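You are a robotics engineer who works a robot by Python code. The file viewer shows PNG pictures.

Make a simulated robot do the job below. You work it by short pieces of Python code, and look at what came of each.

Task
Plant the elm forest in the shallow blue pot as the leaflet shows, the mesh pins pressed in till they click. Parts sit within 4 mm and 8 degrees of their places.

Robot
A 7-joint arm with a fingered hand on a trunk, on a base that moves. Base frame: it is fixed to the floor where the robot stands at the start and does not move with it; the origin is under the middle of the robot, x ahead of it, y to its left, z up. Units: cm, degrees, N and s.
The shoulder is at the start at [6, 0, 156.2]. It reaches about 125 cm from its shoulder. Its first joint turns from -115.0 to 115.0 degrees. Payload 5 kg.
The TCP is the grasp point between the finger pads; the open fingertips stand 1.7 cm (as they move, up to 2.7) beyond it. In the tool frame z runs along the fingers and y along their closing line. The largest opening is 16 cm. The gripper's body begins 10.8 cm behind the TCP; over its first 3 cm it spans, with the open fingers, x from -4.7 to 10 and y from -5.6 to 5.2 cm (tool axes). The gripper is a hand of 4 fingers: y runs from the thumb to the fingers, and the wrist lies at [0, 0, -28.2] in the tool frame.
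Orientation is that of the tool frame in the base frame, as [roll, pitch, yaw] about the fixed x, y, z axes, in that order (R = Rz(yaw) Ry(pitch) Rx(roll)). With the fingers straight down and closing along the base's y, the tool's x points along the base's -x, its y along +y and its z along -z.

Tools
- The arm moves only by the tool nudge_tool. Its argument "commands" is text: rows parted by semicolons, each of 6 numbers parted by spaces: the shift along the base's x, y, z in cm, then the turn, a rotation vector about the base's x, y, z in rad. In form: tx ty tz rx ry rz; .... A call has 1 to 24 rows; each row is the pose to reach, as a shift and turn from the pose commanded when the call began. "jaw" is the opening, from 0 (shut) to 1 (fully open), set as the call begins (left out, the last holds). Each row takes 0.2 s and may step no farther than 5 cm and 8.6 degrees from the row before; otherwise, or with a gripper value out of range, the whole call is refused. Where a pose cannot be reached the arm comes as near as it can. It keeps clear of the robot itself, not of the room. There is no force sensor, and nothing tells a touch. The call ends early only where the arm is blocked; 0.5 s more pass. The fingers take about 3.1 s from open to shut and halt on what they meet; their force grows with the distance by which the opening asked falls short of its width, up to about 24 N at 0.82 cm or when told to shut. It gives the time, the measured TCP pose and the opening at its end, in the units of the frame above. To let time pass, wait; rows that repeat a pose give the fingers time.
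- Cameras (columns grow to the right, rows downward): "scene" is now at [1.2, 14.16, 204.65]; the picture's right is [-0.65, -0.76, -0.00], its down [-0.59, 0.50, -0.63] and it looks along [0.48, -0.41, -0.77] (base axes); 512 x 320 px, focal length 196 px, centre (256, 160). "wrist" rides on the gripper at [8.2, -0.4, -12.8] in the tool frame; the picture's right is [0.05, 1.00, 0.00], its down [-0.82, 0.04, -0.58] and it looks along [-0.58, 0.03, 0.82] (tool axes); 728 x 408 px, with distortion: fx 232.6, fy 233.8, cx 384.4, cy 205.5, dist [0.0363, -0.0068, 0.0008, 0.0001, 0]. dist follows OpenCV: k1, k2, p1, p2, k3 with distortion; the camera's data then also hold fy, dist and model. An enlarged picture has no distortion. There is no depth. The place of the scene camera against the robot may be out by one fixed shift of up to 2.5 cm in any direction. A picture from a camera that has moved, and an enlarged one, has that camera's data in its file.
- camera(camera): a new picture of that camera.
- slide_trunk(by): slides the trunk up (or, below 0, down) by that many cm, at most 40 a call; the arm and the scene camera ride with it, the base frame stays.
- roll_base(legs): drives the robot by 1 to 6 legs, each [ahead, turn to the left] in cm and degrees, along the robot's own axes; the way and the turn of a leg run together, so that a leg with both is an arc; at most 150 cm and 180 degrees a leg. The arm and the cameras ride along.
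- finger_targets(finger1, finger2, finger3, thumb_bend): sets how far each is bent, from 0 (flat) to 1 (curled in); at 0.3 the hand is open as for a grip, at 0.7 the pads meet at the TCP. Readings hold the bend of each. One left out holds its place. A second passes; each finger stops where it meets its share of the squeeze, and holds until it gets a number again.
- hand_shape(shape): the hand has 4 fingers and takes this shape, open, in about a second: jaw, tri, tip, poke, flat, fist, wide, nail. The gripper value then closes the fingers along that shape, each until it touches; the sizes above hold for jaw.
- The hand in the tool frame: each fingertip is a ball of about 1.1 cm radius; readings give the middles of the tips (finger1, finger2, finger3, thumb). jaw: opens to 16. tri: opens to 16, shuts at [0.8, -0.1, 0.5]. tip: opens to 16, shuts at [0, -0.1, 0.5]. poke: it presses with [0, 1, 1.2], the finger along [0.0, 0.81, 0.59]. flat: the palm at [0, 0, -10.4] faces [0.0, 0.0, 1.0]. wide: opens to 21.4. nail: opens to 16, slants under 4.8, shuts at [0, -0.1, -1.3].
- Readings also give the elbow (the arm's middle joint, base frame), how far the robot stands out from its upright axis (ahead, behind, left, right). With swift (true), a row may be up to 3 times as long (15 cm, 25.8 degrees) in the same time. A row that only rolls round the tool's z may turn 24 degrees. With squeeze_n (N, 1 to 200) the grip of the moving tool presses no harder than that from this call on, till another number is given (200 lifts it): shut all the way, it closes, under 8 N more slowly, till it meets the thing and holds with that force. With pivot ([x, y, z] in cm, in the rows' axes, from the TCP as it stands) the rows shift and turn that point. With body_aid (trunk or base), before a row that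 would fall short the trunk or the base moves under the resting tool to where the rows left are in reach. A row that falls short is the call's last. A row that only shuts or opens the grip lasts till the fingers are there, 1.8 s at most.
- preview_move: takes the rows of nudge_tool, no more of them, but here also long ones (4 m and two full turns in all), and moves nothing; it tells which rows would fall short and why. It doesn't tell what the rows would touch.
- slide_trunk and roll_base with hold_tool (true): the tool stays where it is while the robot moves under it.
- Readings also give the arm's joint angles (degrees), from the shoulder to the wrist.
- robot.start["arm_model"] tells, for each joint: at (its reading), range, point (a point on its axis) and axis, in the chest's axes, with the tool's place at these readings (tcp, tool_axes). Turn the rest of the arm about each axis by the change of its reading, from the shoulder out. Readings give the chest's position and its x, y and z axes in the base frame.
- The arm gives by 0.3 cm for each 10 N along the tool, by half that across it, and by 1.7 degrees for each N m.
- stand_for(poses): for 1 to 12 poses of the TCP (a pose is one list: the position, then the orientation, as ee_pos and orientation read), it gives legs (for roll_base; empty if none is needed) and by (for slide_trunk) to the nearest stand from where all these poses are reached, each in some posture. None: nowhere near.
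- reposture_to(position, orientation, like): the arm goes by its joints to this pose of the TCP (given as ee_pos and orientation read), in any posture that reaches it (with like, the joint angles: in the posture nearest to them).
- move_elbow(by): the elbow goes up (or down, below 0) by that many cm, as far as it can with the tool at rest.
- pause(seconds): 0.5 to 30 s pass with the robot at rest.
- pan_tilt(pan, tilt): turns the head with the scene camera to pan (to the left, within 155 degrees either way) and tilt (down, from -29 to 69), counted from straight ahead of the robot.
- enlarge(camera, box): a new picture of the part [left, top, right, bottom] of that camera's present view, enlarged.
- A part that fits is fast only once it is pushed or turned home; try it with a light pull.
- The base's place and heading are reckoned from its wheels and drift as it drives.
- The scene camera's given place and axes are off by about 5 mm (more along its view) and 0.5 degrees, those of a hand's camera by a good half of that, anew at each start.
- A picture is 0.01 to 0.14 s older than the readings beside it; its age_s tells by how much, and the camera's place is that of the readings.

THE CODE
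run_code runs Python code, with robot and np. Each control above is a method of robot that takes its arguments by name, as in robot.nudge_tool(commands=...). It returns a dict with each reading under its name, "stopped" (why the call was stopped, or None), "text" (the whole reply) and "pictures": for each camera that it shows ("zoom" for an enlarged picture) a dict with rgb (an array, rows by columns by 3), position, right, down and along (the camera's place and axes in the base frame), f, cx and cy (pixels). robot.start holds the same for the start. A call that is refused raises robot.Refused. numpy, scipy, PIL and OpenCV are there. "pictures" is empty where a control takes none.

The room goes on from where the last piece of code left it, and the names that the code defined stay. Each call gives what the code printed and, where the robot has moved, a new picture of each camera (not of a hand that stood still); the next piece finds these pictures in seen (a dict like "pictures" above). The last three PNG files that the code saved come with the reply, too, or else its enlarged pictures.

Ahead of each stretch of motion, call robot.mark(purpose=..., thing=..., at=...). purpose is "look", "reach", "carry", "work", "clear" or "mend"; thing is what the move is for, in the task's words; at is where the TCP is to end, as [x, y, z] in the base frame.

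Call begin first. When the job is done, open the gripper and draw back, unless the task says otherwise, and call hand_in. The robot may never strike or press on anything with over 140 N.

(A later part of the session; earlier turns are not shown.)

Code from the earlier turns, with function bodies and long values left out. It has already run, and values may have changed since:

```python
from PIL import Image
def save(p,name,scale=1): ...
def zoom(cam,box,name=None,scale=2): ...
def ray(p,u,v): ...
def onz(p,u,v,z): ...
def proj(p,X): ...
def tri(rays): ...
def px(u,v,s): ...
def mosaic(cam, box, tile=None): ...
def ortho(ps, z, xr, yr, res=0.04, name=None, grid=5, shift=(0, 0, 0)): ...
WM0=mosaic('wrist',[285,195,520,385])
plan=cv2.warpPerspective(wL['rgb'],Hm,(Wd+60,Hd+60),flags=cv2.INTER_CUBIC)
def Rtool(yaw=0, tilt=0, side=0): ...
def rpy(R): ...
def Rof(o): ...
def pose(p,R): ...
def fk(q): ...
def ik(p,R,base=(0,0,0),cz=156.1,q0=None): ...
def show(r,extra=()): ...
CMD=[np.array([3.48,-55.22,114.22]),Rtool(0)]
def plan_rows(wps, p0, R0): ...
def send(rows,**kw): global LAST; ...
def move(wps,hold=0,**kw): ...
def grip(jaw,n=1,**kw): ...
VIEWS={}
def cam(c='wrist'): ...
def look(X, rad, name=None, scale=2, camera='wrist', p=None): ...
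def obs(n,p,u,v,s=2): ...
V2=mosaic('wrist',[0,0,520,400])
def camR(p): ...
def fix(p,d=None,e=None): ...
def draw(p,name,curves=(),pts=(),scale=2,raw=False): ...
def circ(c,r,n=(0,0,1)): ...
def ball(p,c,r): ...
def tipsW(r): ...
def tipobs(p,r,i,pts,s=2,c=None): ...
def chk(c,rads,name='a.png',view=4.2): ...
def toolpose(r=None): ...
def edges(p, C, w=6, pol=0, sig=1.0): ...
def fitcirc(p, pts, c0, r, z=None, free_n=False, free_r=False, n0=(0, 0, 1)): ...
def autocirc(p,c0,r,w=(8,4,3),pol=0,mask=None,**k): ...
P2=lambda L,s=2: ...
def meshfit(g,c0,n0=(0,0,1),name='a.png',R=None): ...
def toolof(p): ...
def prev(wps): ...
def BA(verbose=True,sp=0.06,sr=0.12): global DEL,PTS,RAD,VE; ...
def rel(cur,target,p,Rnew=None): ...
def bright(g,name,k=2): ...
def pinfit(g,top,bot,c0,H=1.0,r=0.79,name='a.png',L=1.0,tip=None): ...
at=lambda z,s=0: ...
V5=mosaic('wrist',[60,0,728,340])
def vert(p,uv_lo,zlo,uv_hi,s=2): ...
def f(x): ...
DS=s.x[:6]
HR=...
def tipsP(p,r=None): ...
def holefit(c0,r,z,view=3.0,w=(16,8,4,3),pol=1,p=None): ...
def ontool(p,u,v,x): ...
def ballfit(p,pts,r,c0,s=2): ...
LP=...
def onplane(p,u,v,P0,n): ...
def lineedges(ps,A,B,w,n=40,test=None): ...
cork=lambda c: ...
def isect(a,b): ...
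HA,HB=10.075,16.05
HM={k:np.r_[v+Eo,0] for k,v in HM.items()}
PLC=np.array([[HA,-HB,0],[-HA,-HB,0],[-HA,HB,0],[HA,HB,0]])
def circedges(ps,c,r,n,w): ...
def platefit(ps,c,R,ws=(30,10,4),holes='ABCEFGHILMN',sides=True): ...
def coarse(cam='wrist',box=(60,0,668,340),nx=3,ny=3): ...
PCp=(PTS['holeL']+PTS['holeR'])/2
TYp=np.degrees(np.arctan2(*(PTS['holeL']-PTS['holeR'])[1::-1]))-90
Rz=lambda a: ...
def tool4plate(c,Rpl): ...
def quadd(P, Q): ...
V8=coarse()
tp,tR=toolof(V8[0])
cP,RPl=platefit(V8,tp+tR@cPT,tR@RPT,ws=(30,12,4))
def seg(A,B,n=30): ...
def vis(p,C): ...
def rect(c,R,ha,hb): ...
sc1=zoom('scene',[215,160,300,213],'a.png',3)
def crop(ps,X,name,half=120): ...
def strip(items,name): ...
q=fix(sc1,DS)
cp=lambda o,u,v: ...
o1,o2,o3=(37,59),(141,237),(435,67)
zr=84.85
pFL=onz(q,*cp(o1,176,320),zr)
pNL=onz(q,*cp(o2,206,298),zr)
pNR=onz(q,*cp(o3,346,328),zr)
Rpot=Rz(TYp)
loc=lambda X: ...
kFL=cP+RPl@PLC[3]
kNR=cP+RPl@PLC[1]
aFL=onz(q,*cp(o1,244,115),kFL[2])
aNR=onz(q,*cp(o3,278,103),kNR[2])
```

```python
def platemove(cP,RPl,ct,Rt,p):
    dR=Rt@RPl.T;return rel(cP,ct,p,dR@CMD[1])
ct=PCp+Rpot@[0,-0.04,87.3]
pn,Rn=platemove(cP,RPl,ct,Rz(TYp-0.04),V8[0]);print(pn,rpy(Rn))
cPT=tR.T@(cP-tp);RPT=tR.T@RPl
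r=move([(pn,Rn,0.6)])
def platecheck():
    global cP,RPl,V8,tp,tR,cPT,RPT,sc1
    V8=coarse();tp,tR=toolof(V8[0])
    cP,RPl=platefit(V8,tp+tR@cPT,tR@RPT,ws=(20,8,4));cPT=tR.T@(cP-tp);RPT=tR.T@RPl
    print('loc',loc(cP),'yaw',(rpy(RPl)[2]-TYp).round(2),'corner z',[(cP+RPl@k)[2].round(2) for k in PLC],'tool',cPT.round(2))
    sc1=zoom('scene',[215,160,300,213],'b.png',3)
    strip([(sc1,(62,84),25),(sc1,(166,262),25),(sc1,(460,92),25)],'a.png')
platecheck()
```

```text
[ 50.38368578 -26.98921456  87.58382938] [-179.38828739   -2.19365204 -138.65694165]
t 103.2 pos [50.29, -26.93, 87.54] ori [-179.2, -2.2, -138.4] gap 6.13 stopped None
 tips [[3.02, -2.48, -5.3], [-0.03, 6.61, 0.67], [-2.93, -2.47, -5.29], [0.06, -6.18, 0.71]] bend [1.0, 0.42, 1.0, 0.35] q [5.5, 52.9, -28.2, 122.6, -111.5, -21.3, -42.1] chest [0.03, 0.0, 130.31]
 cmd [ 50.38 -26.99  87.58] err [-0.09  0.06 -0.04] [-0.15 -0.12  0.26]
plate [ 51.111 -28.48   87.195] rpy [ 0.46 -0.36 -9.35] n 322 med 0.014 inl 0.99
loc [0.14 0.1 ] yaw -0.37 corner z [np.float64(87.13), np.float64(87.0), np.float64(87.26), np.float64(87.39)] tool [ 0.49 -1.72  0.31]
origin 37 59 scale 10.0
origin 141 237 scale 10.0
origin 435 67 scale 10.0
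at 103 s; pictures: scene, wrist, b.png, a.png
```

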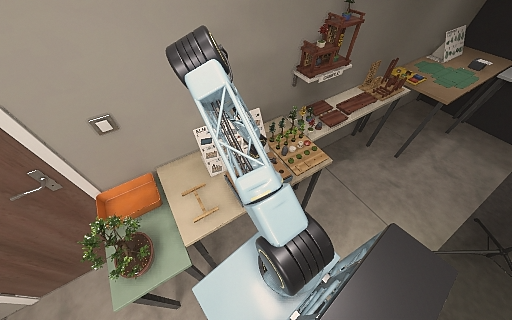

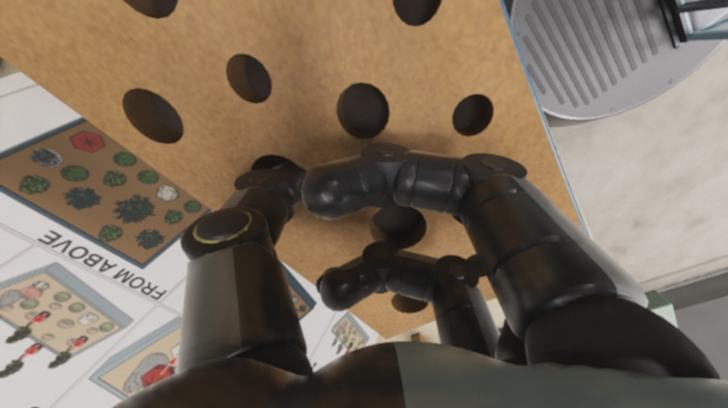

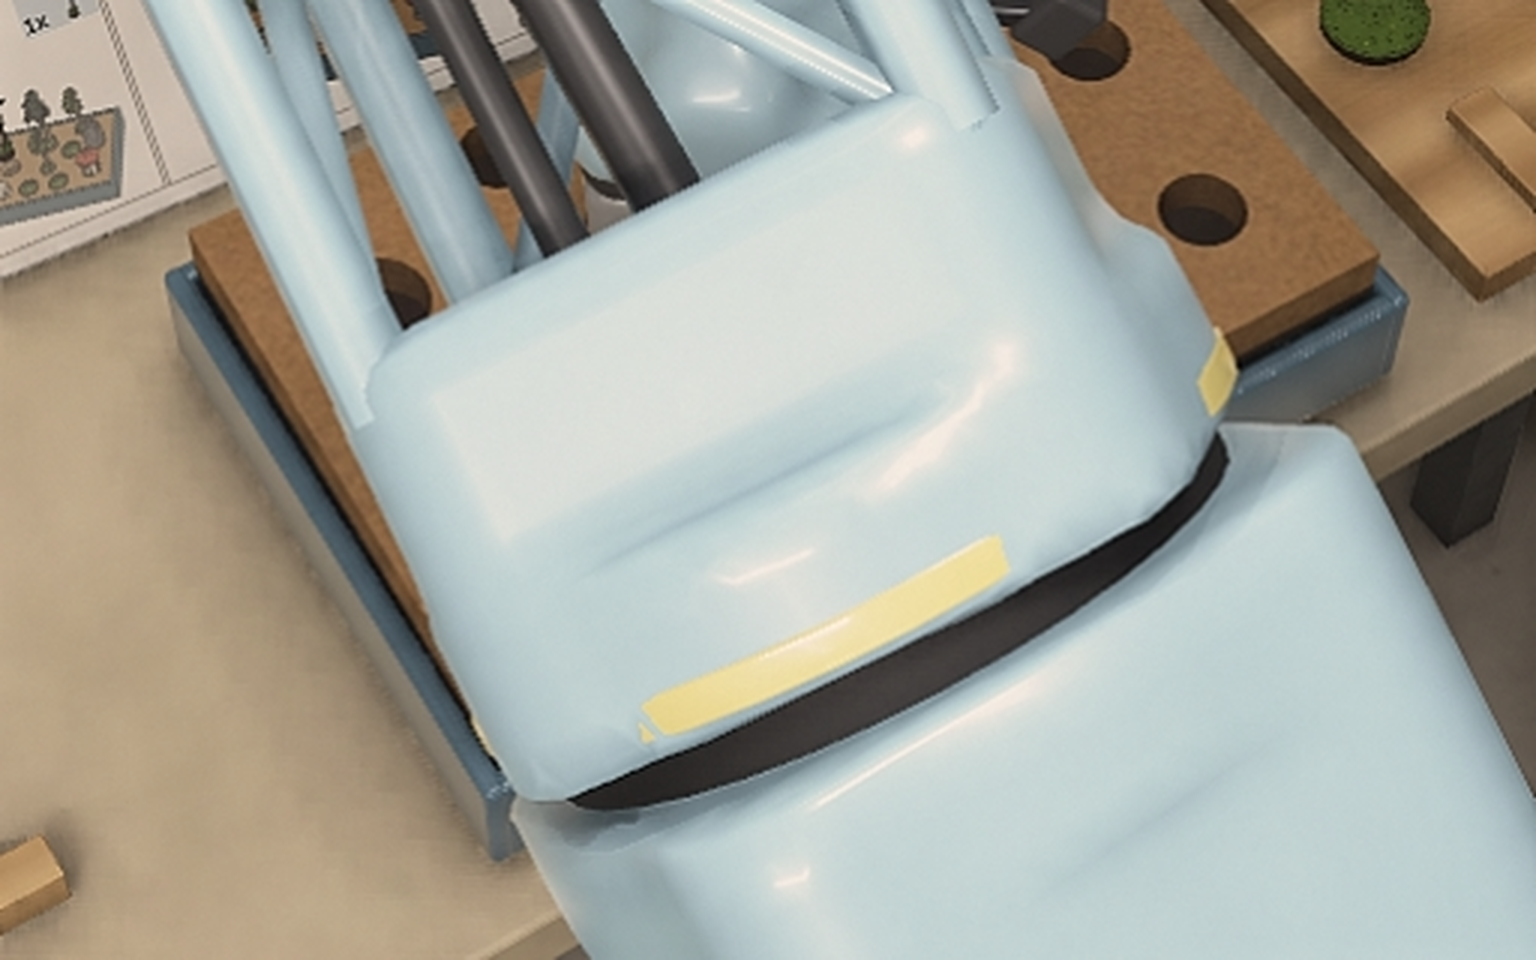

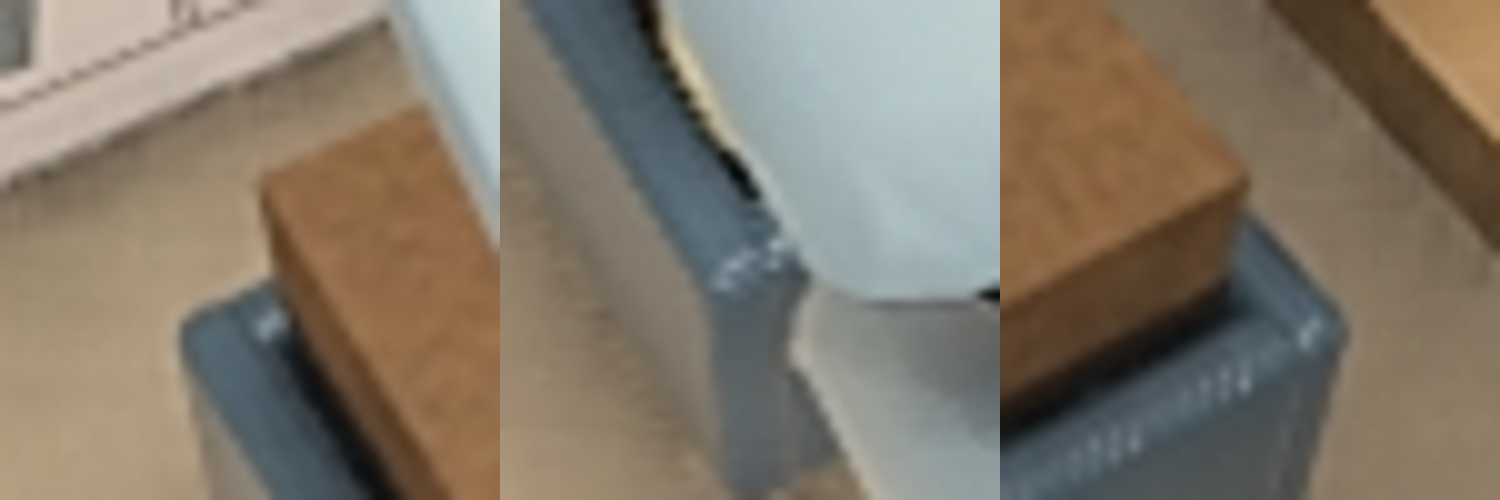

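```python
q=fix(sc1,DS)
pFL=onz(q,*cp(o1,178,323),zr);pNR=onz(q,*cp(o3,349,329),zr)
kFL=cP+RPl@PLC[3];kNR=cP+RPl@PLC[1]
for dz in (0,0.1):
    aFL=onz(q,*cp(o1,260,181),kFL[2]+dz);aNR=onz(q,*cp(o3,251,181),kNR[2]+dz)
    dd=loc(aFL)-loc(aNR);dp=loc(pFL)-loc(pNR)
    print('offset',loc((aFL+aNR)/2)-loc((pFL+pNR)/2),'diag',dd,np.degrees(np.arctan2(dd[1],dd[0])-np.arctan2(HB,HA)).round(2),dp)
v9=zoom('wrist',[440,0,660,230],'a.png')
```

```text
offset [0.09 0.02] diag [20.22 32.18] -0.03 [21.74 34.  ]
offset [0.03 0.05] diag [20.2  32.15] -0.02 [21.74 34.  ]
at 103 s; pictures: a.png
```

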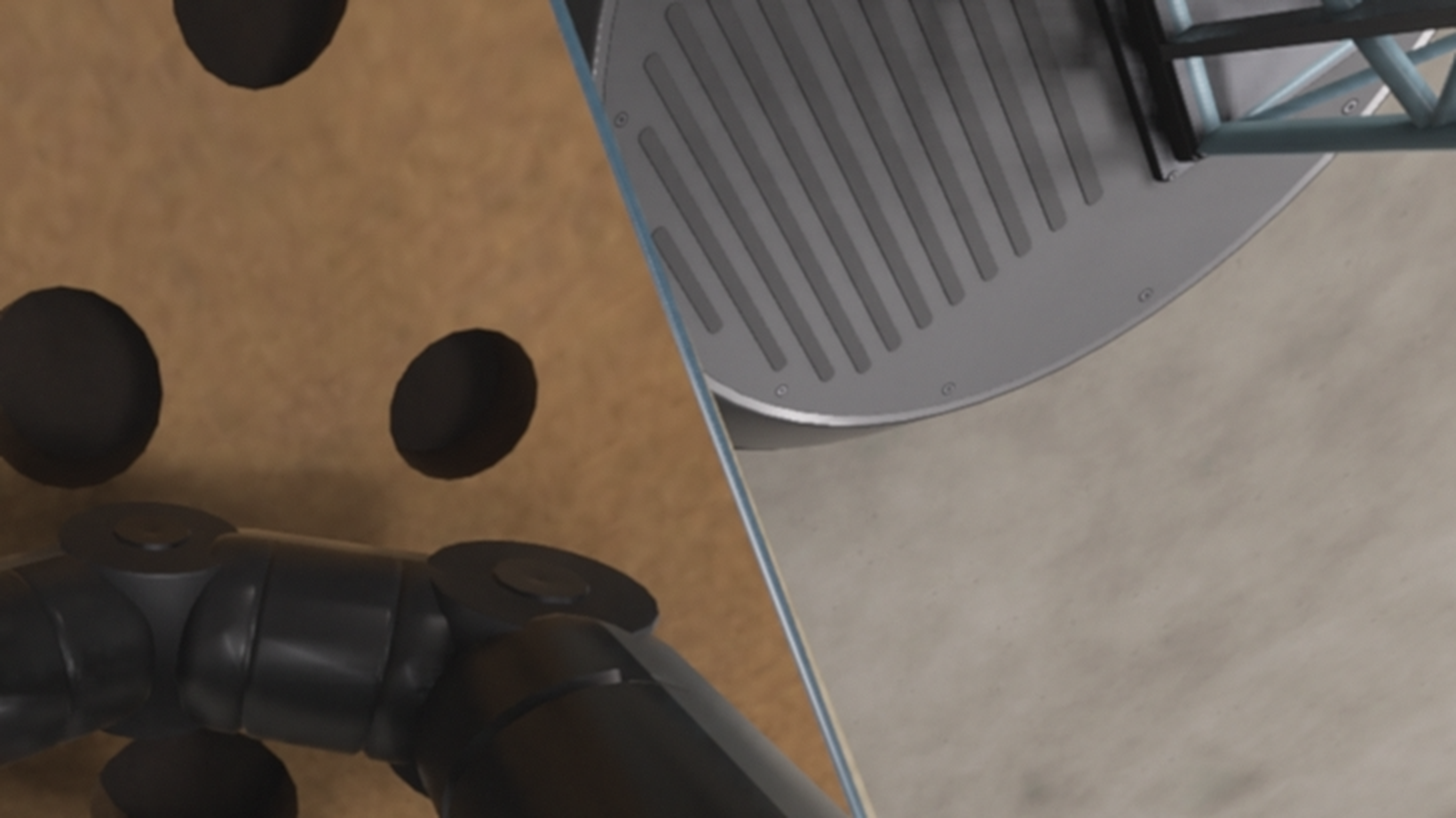

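```python
a1=onz(fix(v9),*px(567,0,2),84.75);a2=onz(fix(v9),*px(866,816,2),84.75)
print([ (RPl.T@(a-cP)).round(2) for a in (a1,a2)])
cur=PCp+Rpot@[0.08,0.05,cP[2]];Rcur=Rz(0.25)@RPl
pn,Rn=platemove(cP,Rcur,cP+(PCp-cur)*[1,1,0],Rz(TYp),V8[0]);print(pn-CMD[0])
r=send([(pn,Rn)]+[(pn-[0,0,d],Rn) for d in (0.25,0.5,0.8,1.1)])
platecheck()
```

```text
[array([-11.13,  -2.84,  -2.35]), array([-11.2 ,  15.52,  -2.5 ])]
[-0.08808556 -0.03657537 -0.00561466]
t 104.7 pos [50.18, -27.06, 86.49] ori [-179.1, -2.7, -138.5] gap 6.13 stopped None
 tips [[3.02, -2.48, -5.3], [-0.03, 6.61, 0.67], [-2.93, -2.47, -5.29], [0.06, -6.18, 0.71]] bend [1.0, 0.42, 1.0, 0.35] q [6.1, 53.9, -27.3, 122.1, -111.1, -20.4, -42.3] chest [0.1, -0.09, 130.31]
 cmd [ 50.3  -27.03  86.48] err [-0.12 -0.03  0.01] [-0.15 -0.24  0.06]
plate [ 50.929 -28.573  86.161] rpy [ 0.42 -0.15 -9.3 ] n 344 med 0.014 inl 0.98
loc [-0.03 -0.02] yaw -0.32 corner z [np.float64(86.07), np.float64(86.02), np.float64(86.25), np.float64(86.3)] tool [ 0.49 -1.7   0.33]
origin 37 59 scale 10.0
origin 141 237 scale 10.0
origin 435 67 scale 10.0
at 105 s; pictures: scene, wrist, b.png, a.png
```

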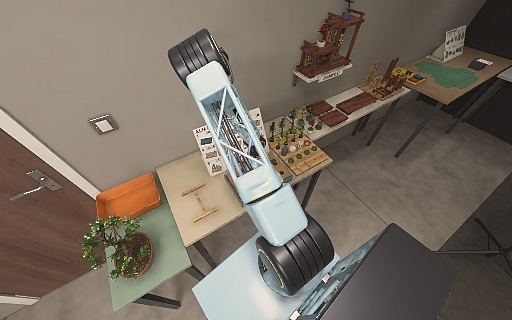

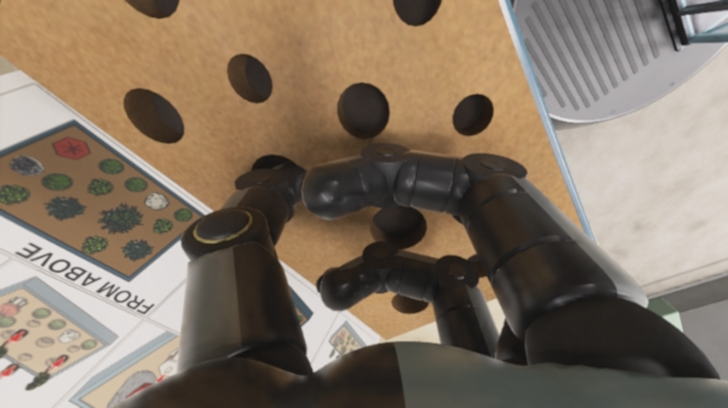

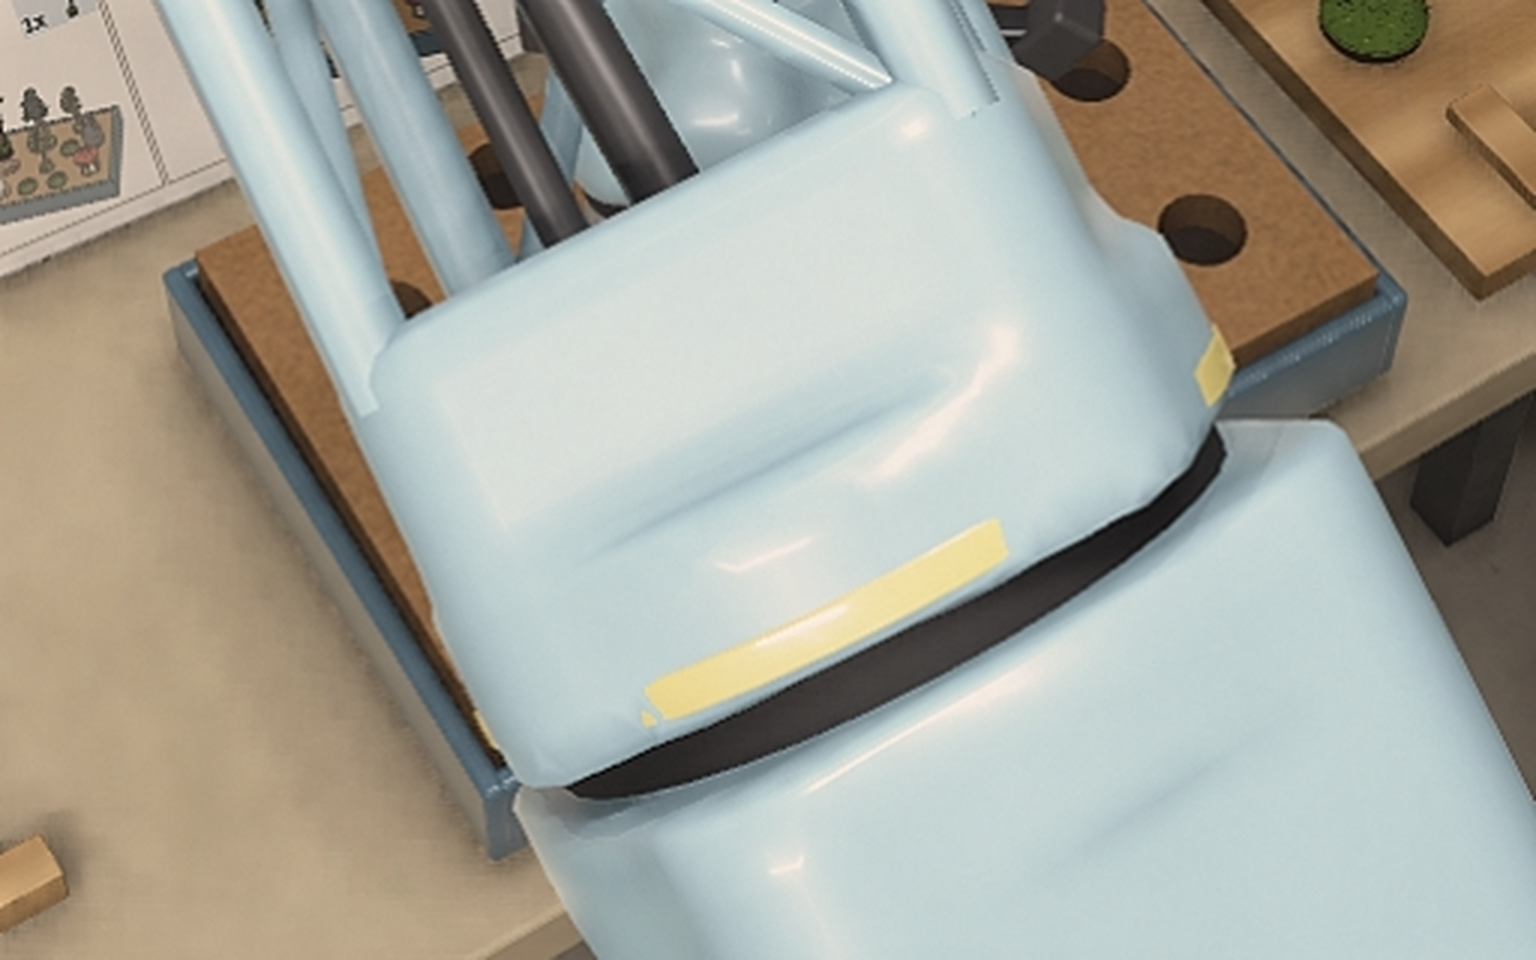

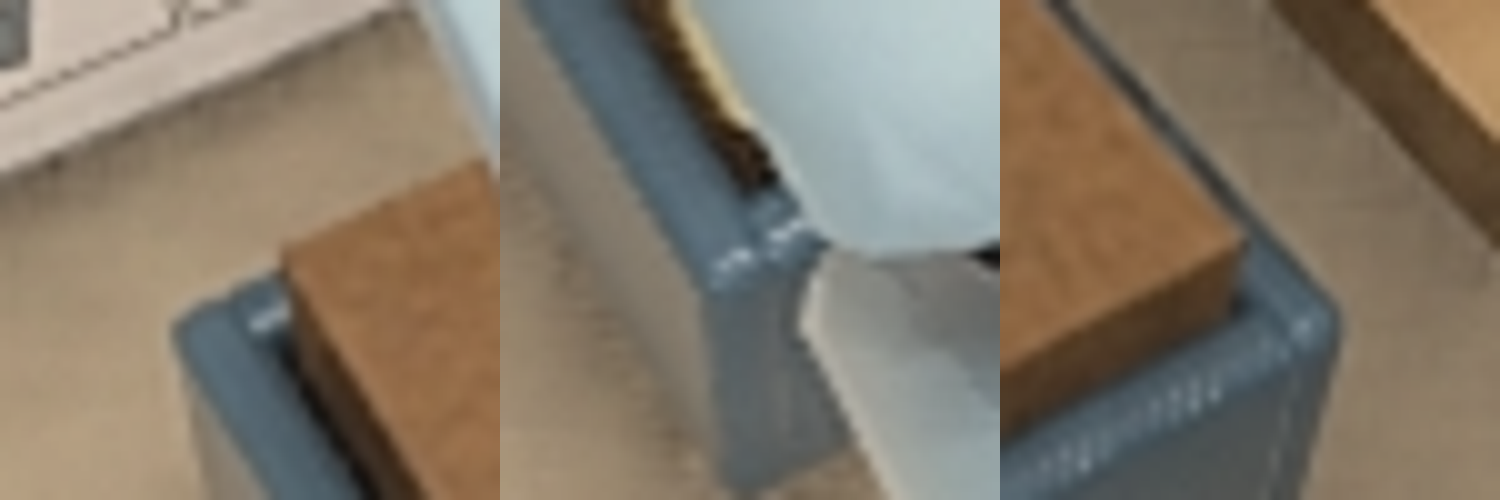

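```python
p0=CMD[0].copy();Rn=CMD[1]
r=send([(p0-[0,0,d],Rn) for d in (0.4,0.8,1.15,1.4,1.6)])
platecheck()
```

```text
t 105.9 pos [50.47, -27.13, 85.33] ori [-179.0, -2.7, -138.3] gap 6.09 stopped None
 tips [[3.02, -2.48, -5.3], [-0.03, 6.61, 0.67], [-2.93, -2.47, -5.29], [0.01, -6.02, 0.67]] bend [1.0, 0.42, 1.0, 0.35] q [7.2, 55.0, -25.8, 121.5, -109.6, -19.2, -43.9] chest [0.08, -0.07, 130.33]
 cmd [ 50.3  -27.03  84.88] err [ 0.17 -0.1   0.45] [-0.23 -0.31  0.26]
plate [ 51.1   -28.545  84.932] rpy [ 0.1  -0.07 -8.86] n 342 med 0.015 inl 0.98
loc [0.14 0.03] yaw 0.13 corner z [np.float64(84.92), np.float64(84.89), np.float64(84.95), np.float64(84.97)] tool [ 0.49 -1.68  0.27]
origin 37 59 scale 10.0
origin 141 237 scale 10.0
origin 435 67 scale 10.0
at 106 s; pictures: scene, wrist, b.png, a.png
```

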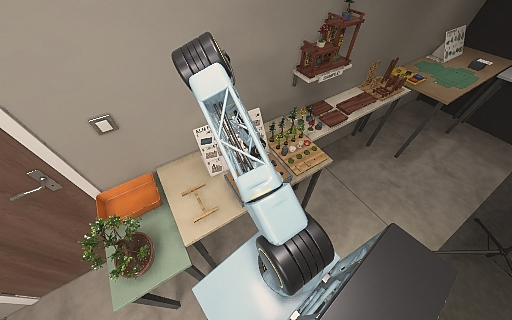

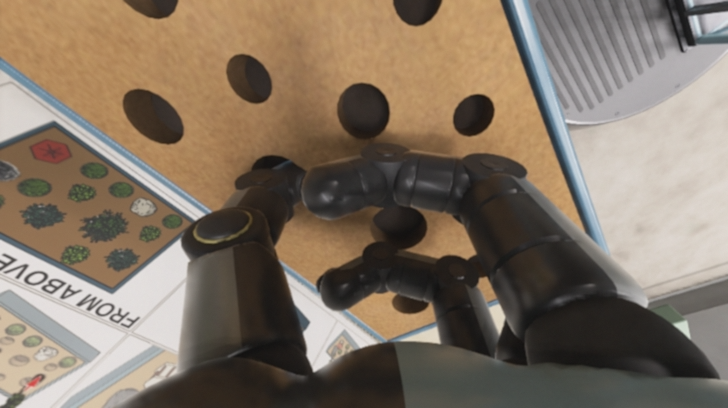

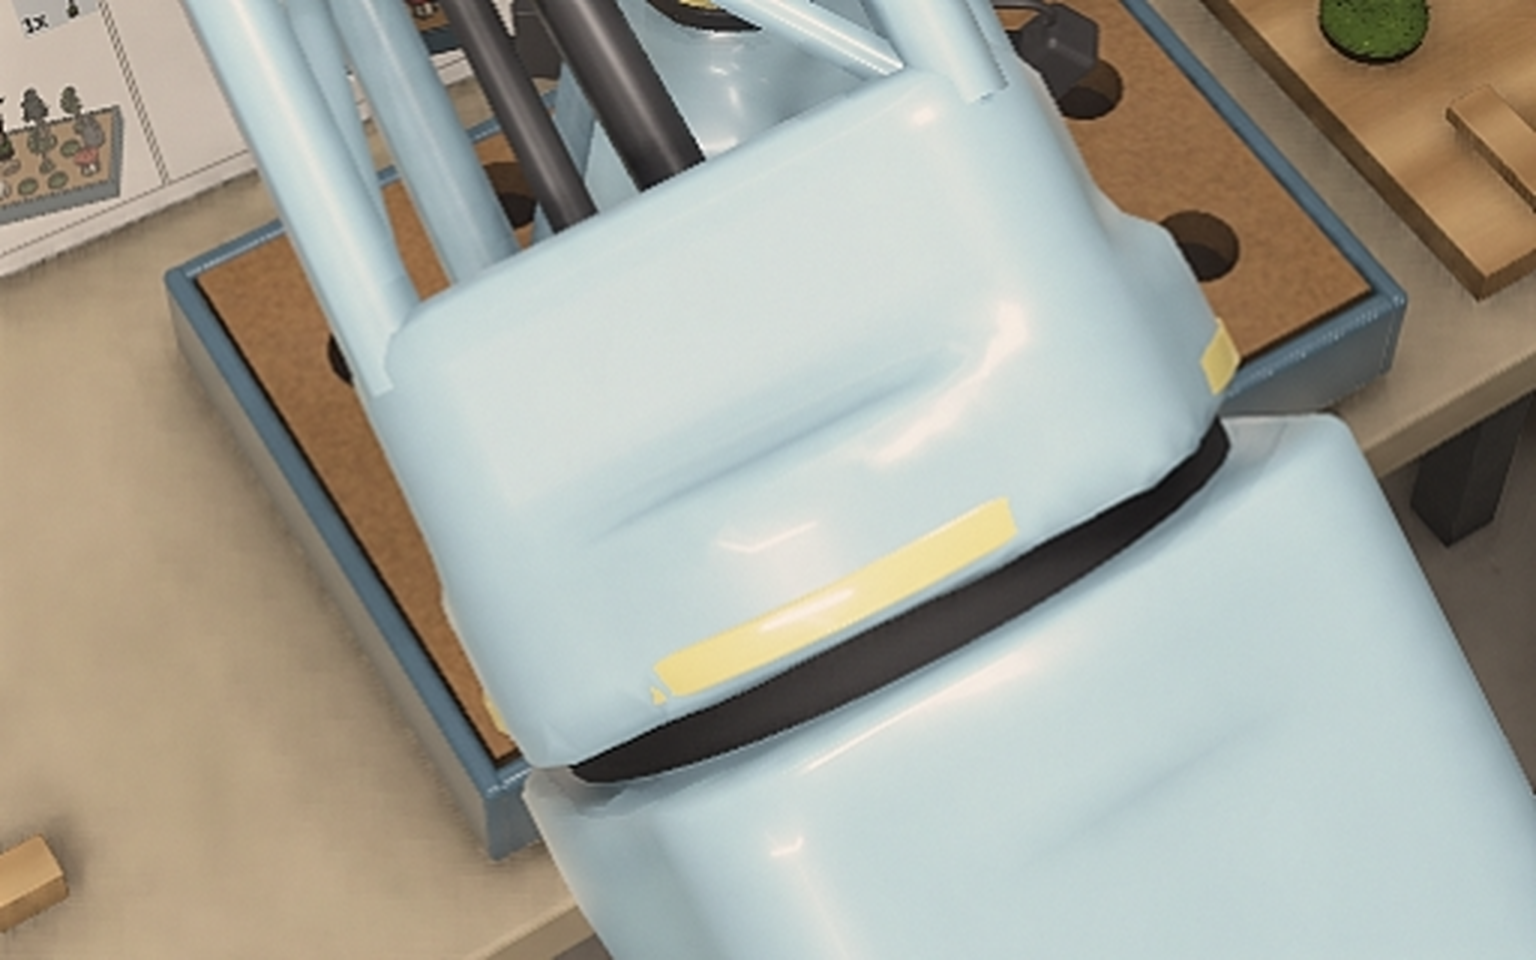

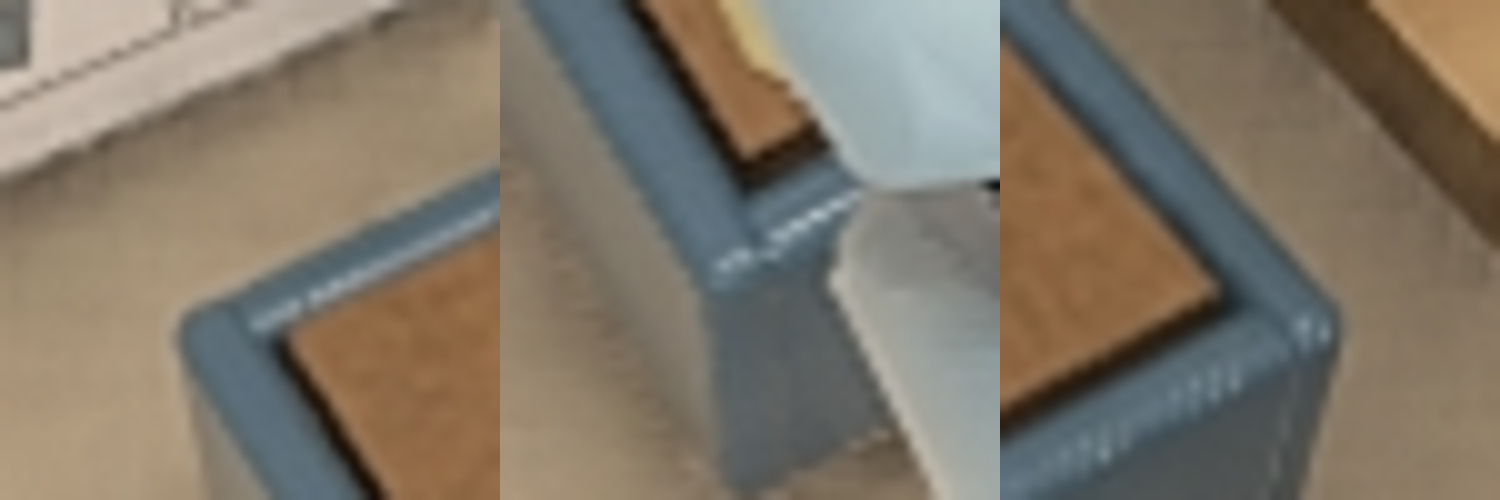

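```python
robot.mark(purpose='clear',thing='soil plate',at=[48.5,-34,93])
p0=CMD[0].copy()+[0.05,-0.03,0.4];Rn=CMD[1]
r=send([(p0,Rn)])
r=robot.finger_targets(finger2=0.39,thumb_bend=0.395);LAST=r;show(r)
g43=look(np.array(r['ee_pos'])-7.4*Rn[:,1],3,'b.png')
```

```text
t 106.4 pos [50.48, -27.13, 85.38] ori [-179.2, -2.7, -138.2] gap 6.12 stopped None
 tips [[3.02, -2.48, -5.3], [-0.03, 6.61, 0.67], [-2.93, -2.47, -5.29], [0.01, -6.02, 0.67]] bend [1.0, 0.42, 1.0, 0.35] q [7.0, 55.0, -26.1, 121.5, -109.8, -19.5, -43.7] chest [0.12, -0.08, 130.29]
 cmd [ 50.35 -27.06  85.28] err [ 0.13 -0.07  0.1 ] [-0.08 -0.17  0.35]
t 107.3 pos [50.49, -27.14, 85.31] ori [-179.2, -2.7, -138.5] gap 6.3 stopped None
 tips [[3.02, -2.48, -5.3], [0.04, 7.17, 0.56], [-2.93, -2.47, -5.29], [0.06, -7.11, 0.33]] bend [1.0, 0.39, 1.0, 0.35] q [7.0, 55.1, -26.0, 121.4, -109.7, -19.5, -43.4] chest [0.1, -0.08, 130.31]
at 107 s; pictures: scene, wrist, b.png
```

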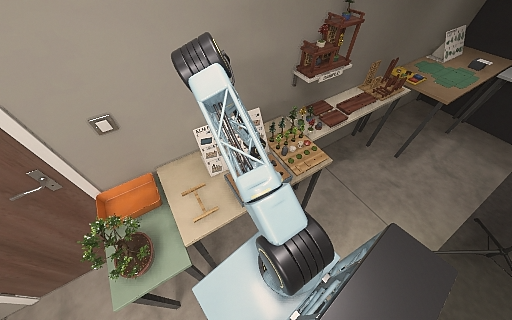

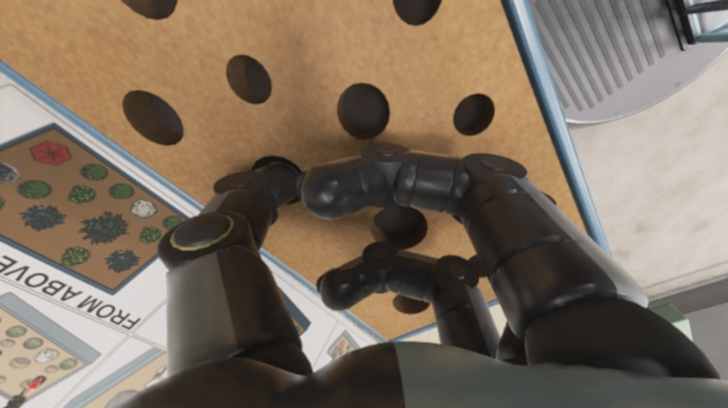

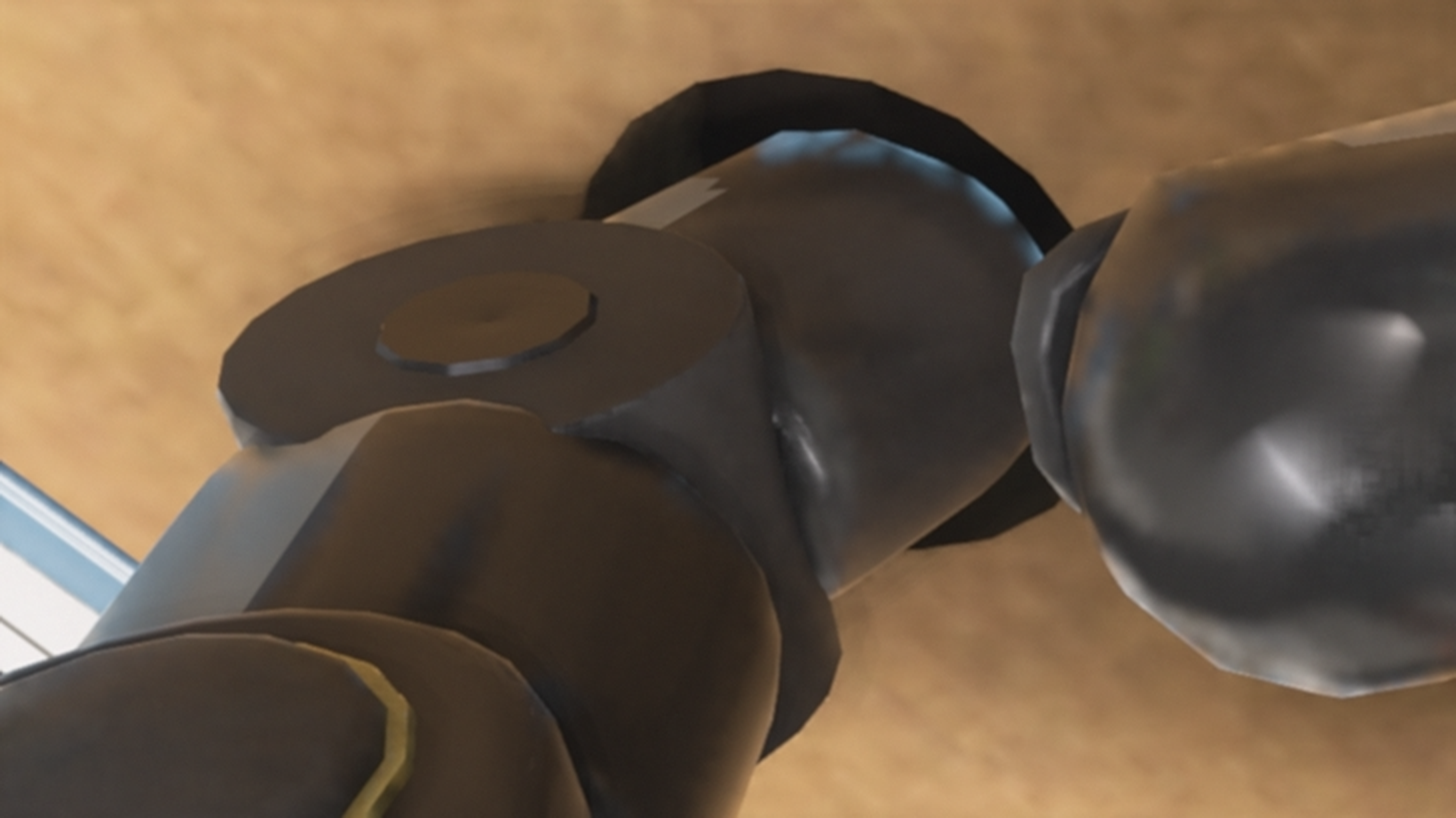

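```python
print(CMD[0], rpy(CMD[1]))
print(LAST['text'] if 'text' in LAST else LAST.keys())
```

```text
[ 50.34560022 -27.05578992  85.27821472] [-179.37274245   -2.77976171 -138.54360611]
time: 107.3
ee_pos: [50.49, -27.14, 85.31]
orientation: [-179.2, -2.7, -138.5]
finger_gap: 6.3
shape: fingers
bend: [1.0, 0.39, 1.0, 0.35]
fingertips: [[3.02, -2.48, -5.3], [0.04, 7.17, 0.56], [-2.93, -2.47, -5.29], [0.06, -7.11, 0.33]]
joint angles: [7.0, 55.1, -26.0, 121.4, -109.7, -19.5, -43.4]
elbow: [48.44, -7.02, 155.69]
trunk travel left (down, up): [-65.7, 33.3]
robot x, y, heading: [0.11, 0.03, -0.2]
stands out: [59.3, 31.0, 35.0, 35.2]
chest position: [0.1, -0.08, 130.31]
chest axes: [[1.0, 0.0, -0.0001], [0.0, 1.0, 0.0], [0.0001, 0.0, 1.0]]
head pan, tilt: [-40.4, 50.6]
at 107 s; pictures: none, as the robot has not moved
```

```python
robot.mark(purpose="clear", thing="soil plate", at=[50.35,-27.06,94.0])
p0=CMD[0].copy()
r=move([(p0+[0,0,2.4],None,1.2),(p0+[0,0,8.7],None,3.0)])
show(r)
```

```text
t 108.8 pos [50.39, -27.05, 94.02] ori [-179.2, -2.6, -138.6] gap 6.3 stopped None
 tips [[3.02, -2.48, -5.3], [0.04, 7.17, 0.56], [-2.93, -2.47, -5.29], [0.06, -7.11, 0.33]] bend [1.0, 0.39, 1.0, 0.35] q [-0.8, 47.6, -36.3, 124.5, -120.0, -27.0, -34.1] chest [0.11, -0.09, 130.35]
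 cmd [ 50.35 -27.06  93.98] err [0.04 0.01 0.04] [-0.01 -0.25 -0.05]
t 108.8 pos [50.39, -27.05, 94.02] ori [-179.2, -2.6, -138.6] gap 6.3 stopped None
 tips [[3.02, -2.48, -5.3], [0.04, 7.17, 0.56], [-2.93, -2.47, -5.29], [0.06, -7.11, 0.33]] bend [1.0, 0.39, 1.0, 0.35] q [-0.8, 47.6, -36.3, 124.5, -120.0, -27.0, -34.1] chest [0.11, -0.09, 130.35]
at 109 s; pictures: scene, wrist
```

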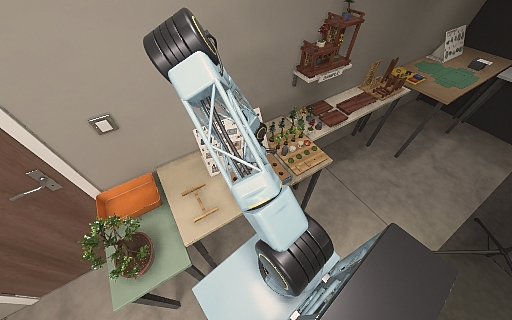

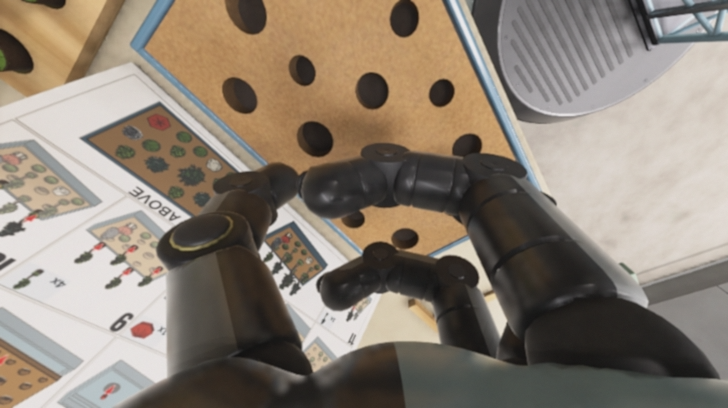

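```python
pW=seen['wrist']
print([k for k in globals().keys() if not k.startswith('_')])
from PIL import Image
print(type(plan), getattr(plan,'shape',None))
Image.fromarray(np.asarray(plan).astype(np.uint8)).save('plan.png')
for nm in ('wL','v8a'):
    im=globals()[nm]['rgb']; print(im.shape)
    Image.fromarray(im).resize((im.shape[1]*2,im.shape[0]*2),Image.LANCZOS).save(nm+'.png')
```

```text
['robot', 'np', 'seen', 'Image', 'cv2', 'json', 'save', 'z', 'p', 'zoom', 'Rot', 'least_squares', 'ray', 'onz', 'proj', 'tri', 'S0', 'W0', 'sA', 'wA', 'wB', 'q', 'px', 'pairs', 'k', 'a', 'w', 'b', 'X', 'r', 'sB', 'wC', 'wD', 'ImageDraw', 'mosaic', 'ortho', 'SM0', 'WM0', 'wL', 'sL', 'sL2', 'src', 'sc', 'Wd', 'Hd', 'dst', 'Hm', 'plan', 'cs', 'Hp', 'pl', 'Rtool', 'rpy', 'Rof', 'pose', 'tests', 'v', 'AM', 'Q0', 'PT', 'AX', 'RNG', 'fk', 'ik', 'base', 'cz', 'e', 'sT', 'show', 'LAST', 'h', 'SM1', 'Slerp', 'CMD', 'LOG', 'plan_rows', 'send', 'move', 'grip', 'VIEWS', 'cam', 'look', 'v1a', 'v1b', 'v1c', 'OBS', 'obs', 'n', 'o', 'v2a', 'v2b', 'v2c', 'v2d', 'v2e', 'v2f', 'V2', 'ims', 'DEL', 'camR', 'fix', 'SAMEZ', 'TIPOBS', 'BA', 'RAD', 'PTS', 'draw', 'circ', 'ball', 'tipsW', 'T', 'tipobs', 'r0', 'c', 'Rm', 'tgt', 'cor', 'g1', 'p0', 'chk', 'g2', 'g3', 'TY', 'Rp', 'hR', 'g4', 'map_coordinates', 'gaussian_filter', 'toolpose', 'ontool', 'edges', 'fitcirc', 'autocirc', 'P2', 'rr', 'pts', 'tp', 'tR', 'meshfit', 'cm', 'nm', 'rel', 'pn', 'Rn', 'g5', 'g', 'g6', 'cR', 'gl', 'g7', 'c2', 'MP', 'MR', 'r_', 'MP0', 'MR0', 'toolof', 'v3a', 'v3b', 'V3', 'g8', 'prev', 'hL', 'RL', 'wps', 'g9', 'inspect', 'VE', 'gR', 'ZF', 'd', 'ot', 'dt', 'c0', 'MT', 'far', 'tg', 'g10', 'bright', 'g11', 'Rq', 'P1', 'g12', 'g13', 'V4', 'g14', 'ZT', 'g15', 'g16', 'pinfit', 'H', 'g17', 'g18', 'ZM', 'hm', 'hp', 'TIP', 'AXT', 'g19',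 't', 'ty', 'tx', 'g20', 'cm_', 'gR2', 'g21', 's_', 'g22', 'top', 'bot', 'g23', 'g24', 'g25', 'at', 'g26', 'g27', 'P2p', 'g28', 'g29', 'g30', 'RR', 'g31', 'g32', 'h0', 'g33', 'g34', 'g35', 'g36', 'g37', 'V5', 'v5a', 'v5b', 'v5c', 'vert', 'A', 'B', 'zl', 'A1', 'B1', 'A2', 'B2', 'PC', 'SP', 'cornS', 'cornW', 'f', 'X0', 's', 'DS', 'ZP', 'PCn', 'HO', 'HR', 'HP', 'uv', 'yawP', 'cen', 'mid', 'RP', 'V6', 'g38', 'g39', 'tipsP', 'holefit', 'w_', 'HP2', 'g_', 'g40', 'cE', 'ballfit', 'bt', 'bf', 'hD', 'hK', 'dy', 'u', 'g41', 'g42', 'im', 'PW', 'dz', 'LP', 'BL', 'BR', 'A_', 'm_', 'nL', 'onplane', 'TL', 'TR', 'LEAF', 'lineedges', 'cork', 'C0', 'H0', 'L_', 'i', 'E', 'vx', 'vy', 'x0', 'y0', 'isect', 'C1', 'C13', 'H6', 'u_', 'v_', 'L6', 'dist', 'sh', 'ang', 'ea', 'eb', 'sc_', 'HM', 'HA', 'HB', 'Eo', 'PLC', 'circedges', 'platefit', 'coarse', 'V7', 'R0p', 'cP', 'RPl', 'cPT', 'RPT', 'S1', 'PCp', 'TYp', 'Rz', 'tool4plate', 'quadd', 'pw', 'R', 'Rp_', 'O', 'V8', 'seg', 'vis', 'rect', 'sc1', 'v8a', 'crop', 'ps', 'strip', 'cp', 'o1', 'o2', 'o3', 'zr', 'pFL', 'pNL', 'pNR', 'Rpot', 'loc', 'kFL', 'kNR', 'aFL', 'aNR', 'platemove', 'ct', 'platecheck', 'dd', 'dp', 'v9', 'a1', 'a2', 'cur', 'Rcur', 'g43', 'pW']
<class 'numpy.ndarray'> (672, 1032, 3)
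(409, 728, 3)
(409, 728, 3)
at 109 s; pictures: plan.png, wL.png, v8a.png
```

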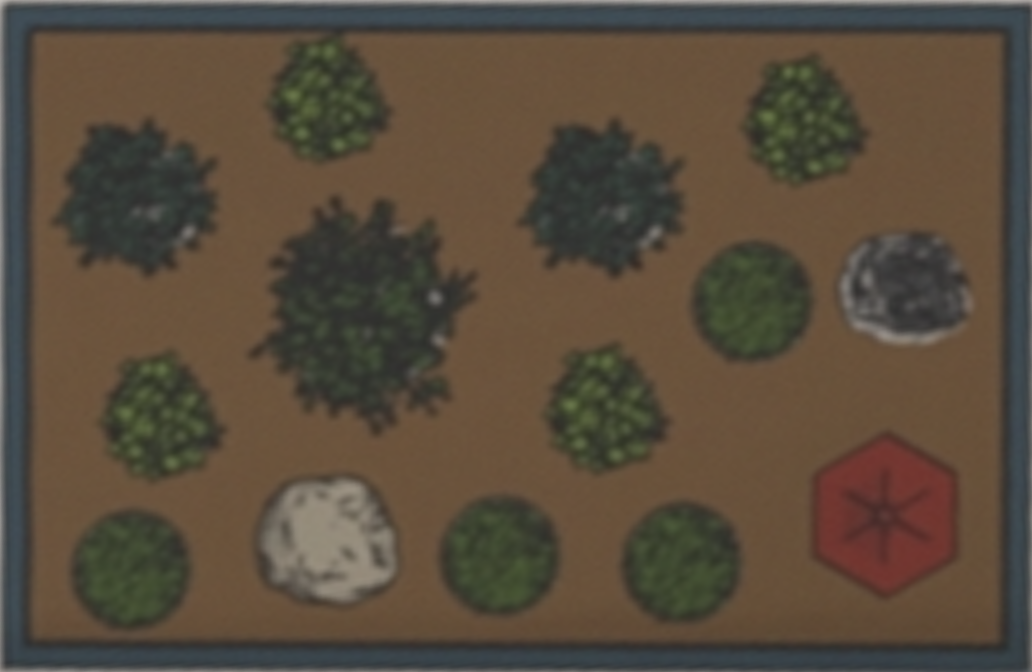

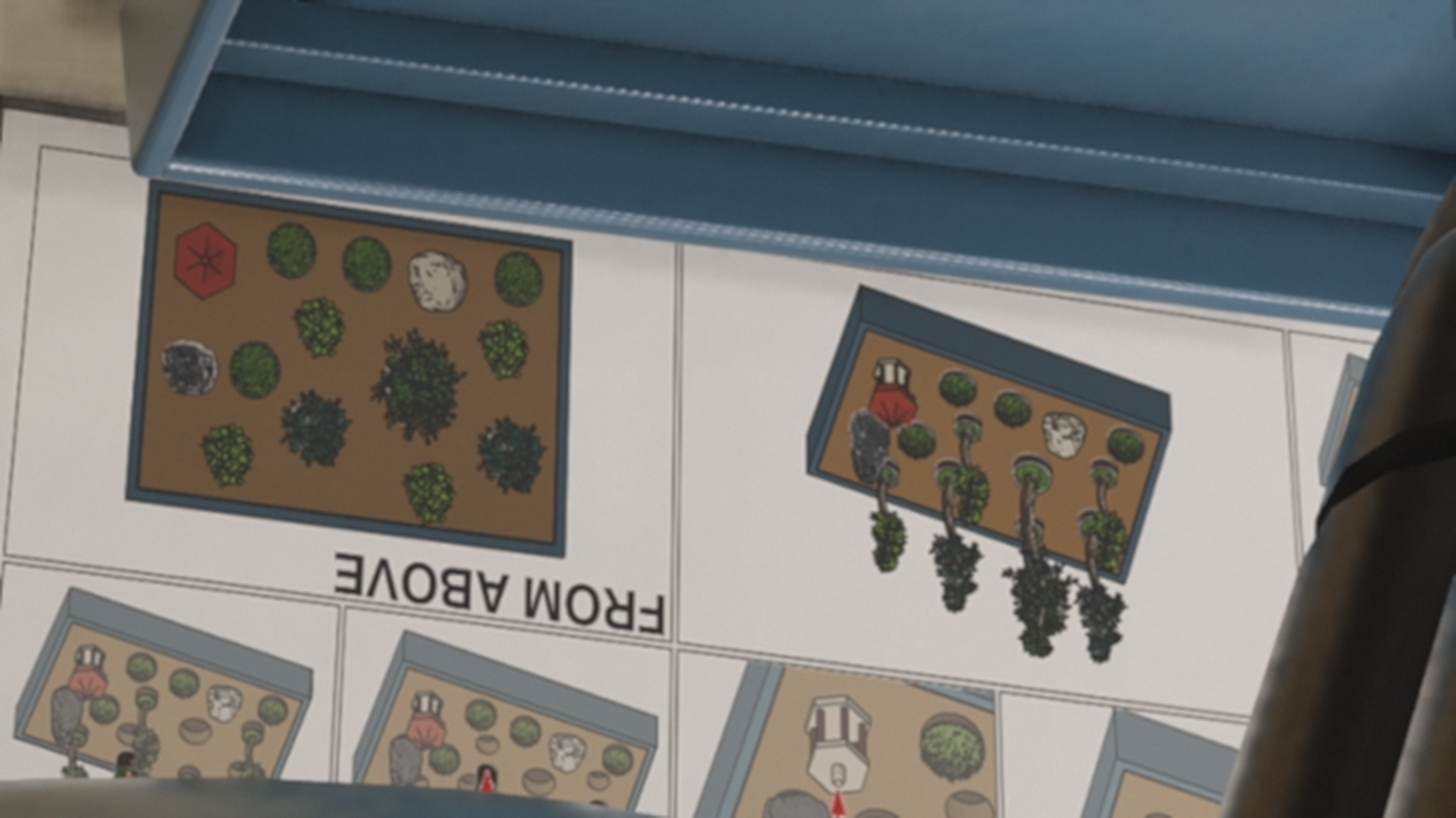

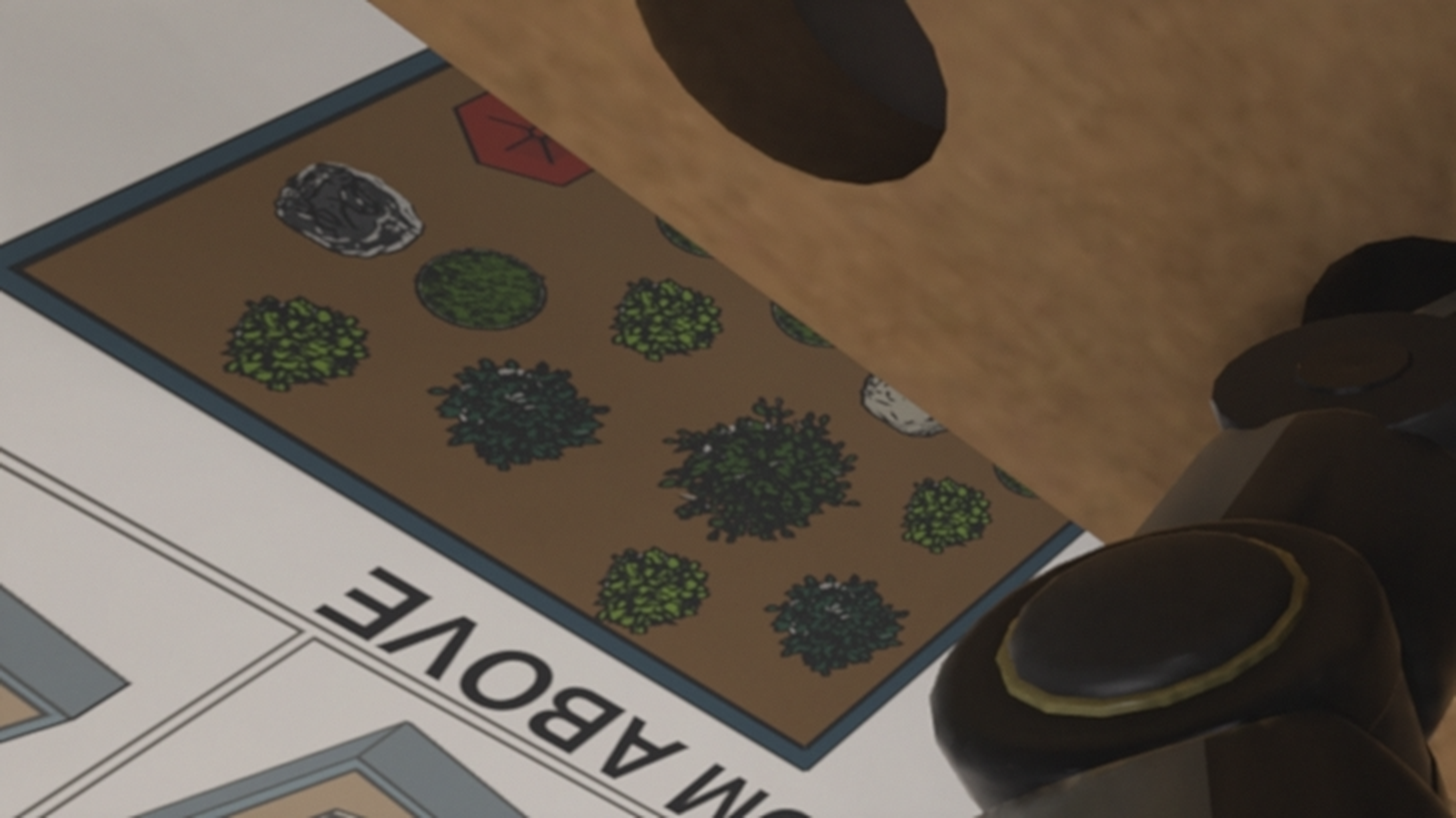

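```python
import inspect
V9=coarse(box=(100,0,560,260),nx=3,ny=3)
print(cP, rpy(RPl))
c1,R1=platefit(V9,cP,RPl,ws=(30,10,4),holes='BDFGILMN')
s1=zoom('scene',[255,95,340,200],'s1.png',2)
s2=zoom('scene',[265,130,340,180],'s2.png',3)
draw(pW,'d.png',[circ(c1+R1@HM[k],HR[k]) for k in HM])
```

```text
[ 51.09986423 -28.54520749  84.9315472 ] [ 0.095271   -0.06867532 -8.85669139]
plate [ 51.078 -28.588  85.137] rpy [ 0.23 -0.12 -9.02] n 362 med 0.014 inl 0.98
at 109 s; pictures: s1.png, s2.png, d.png
```

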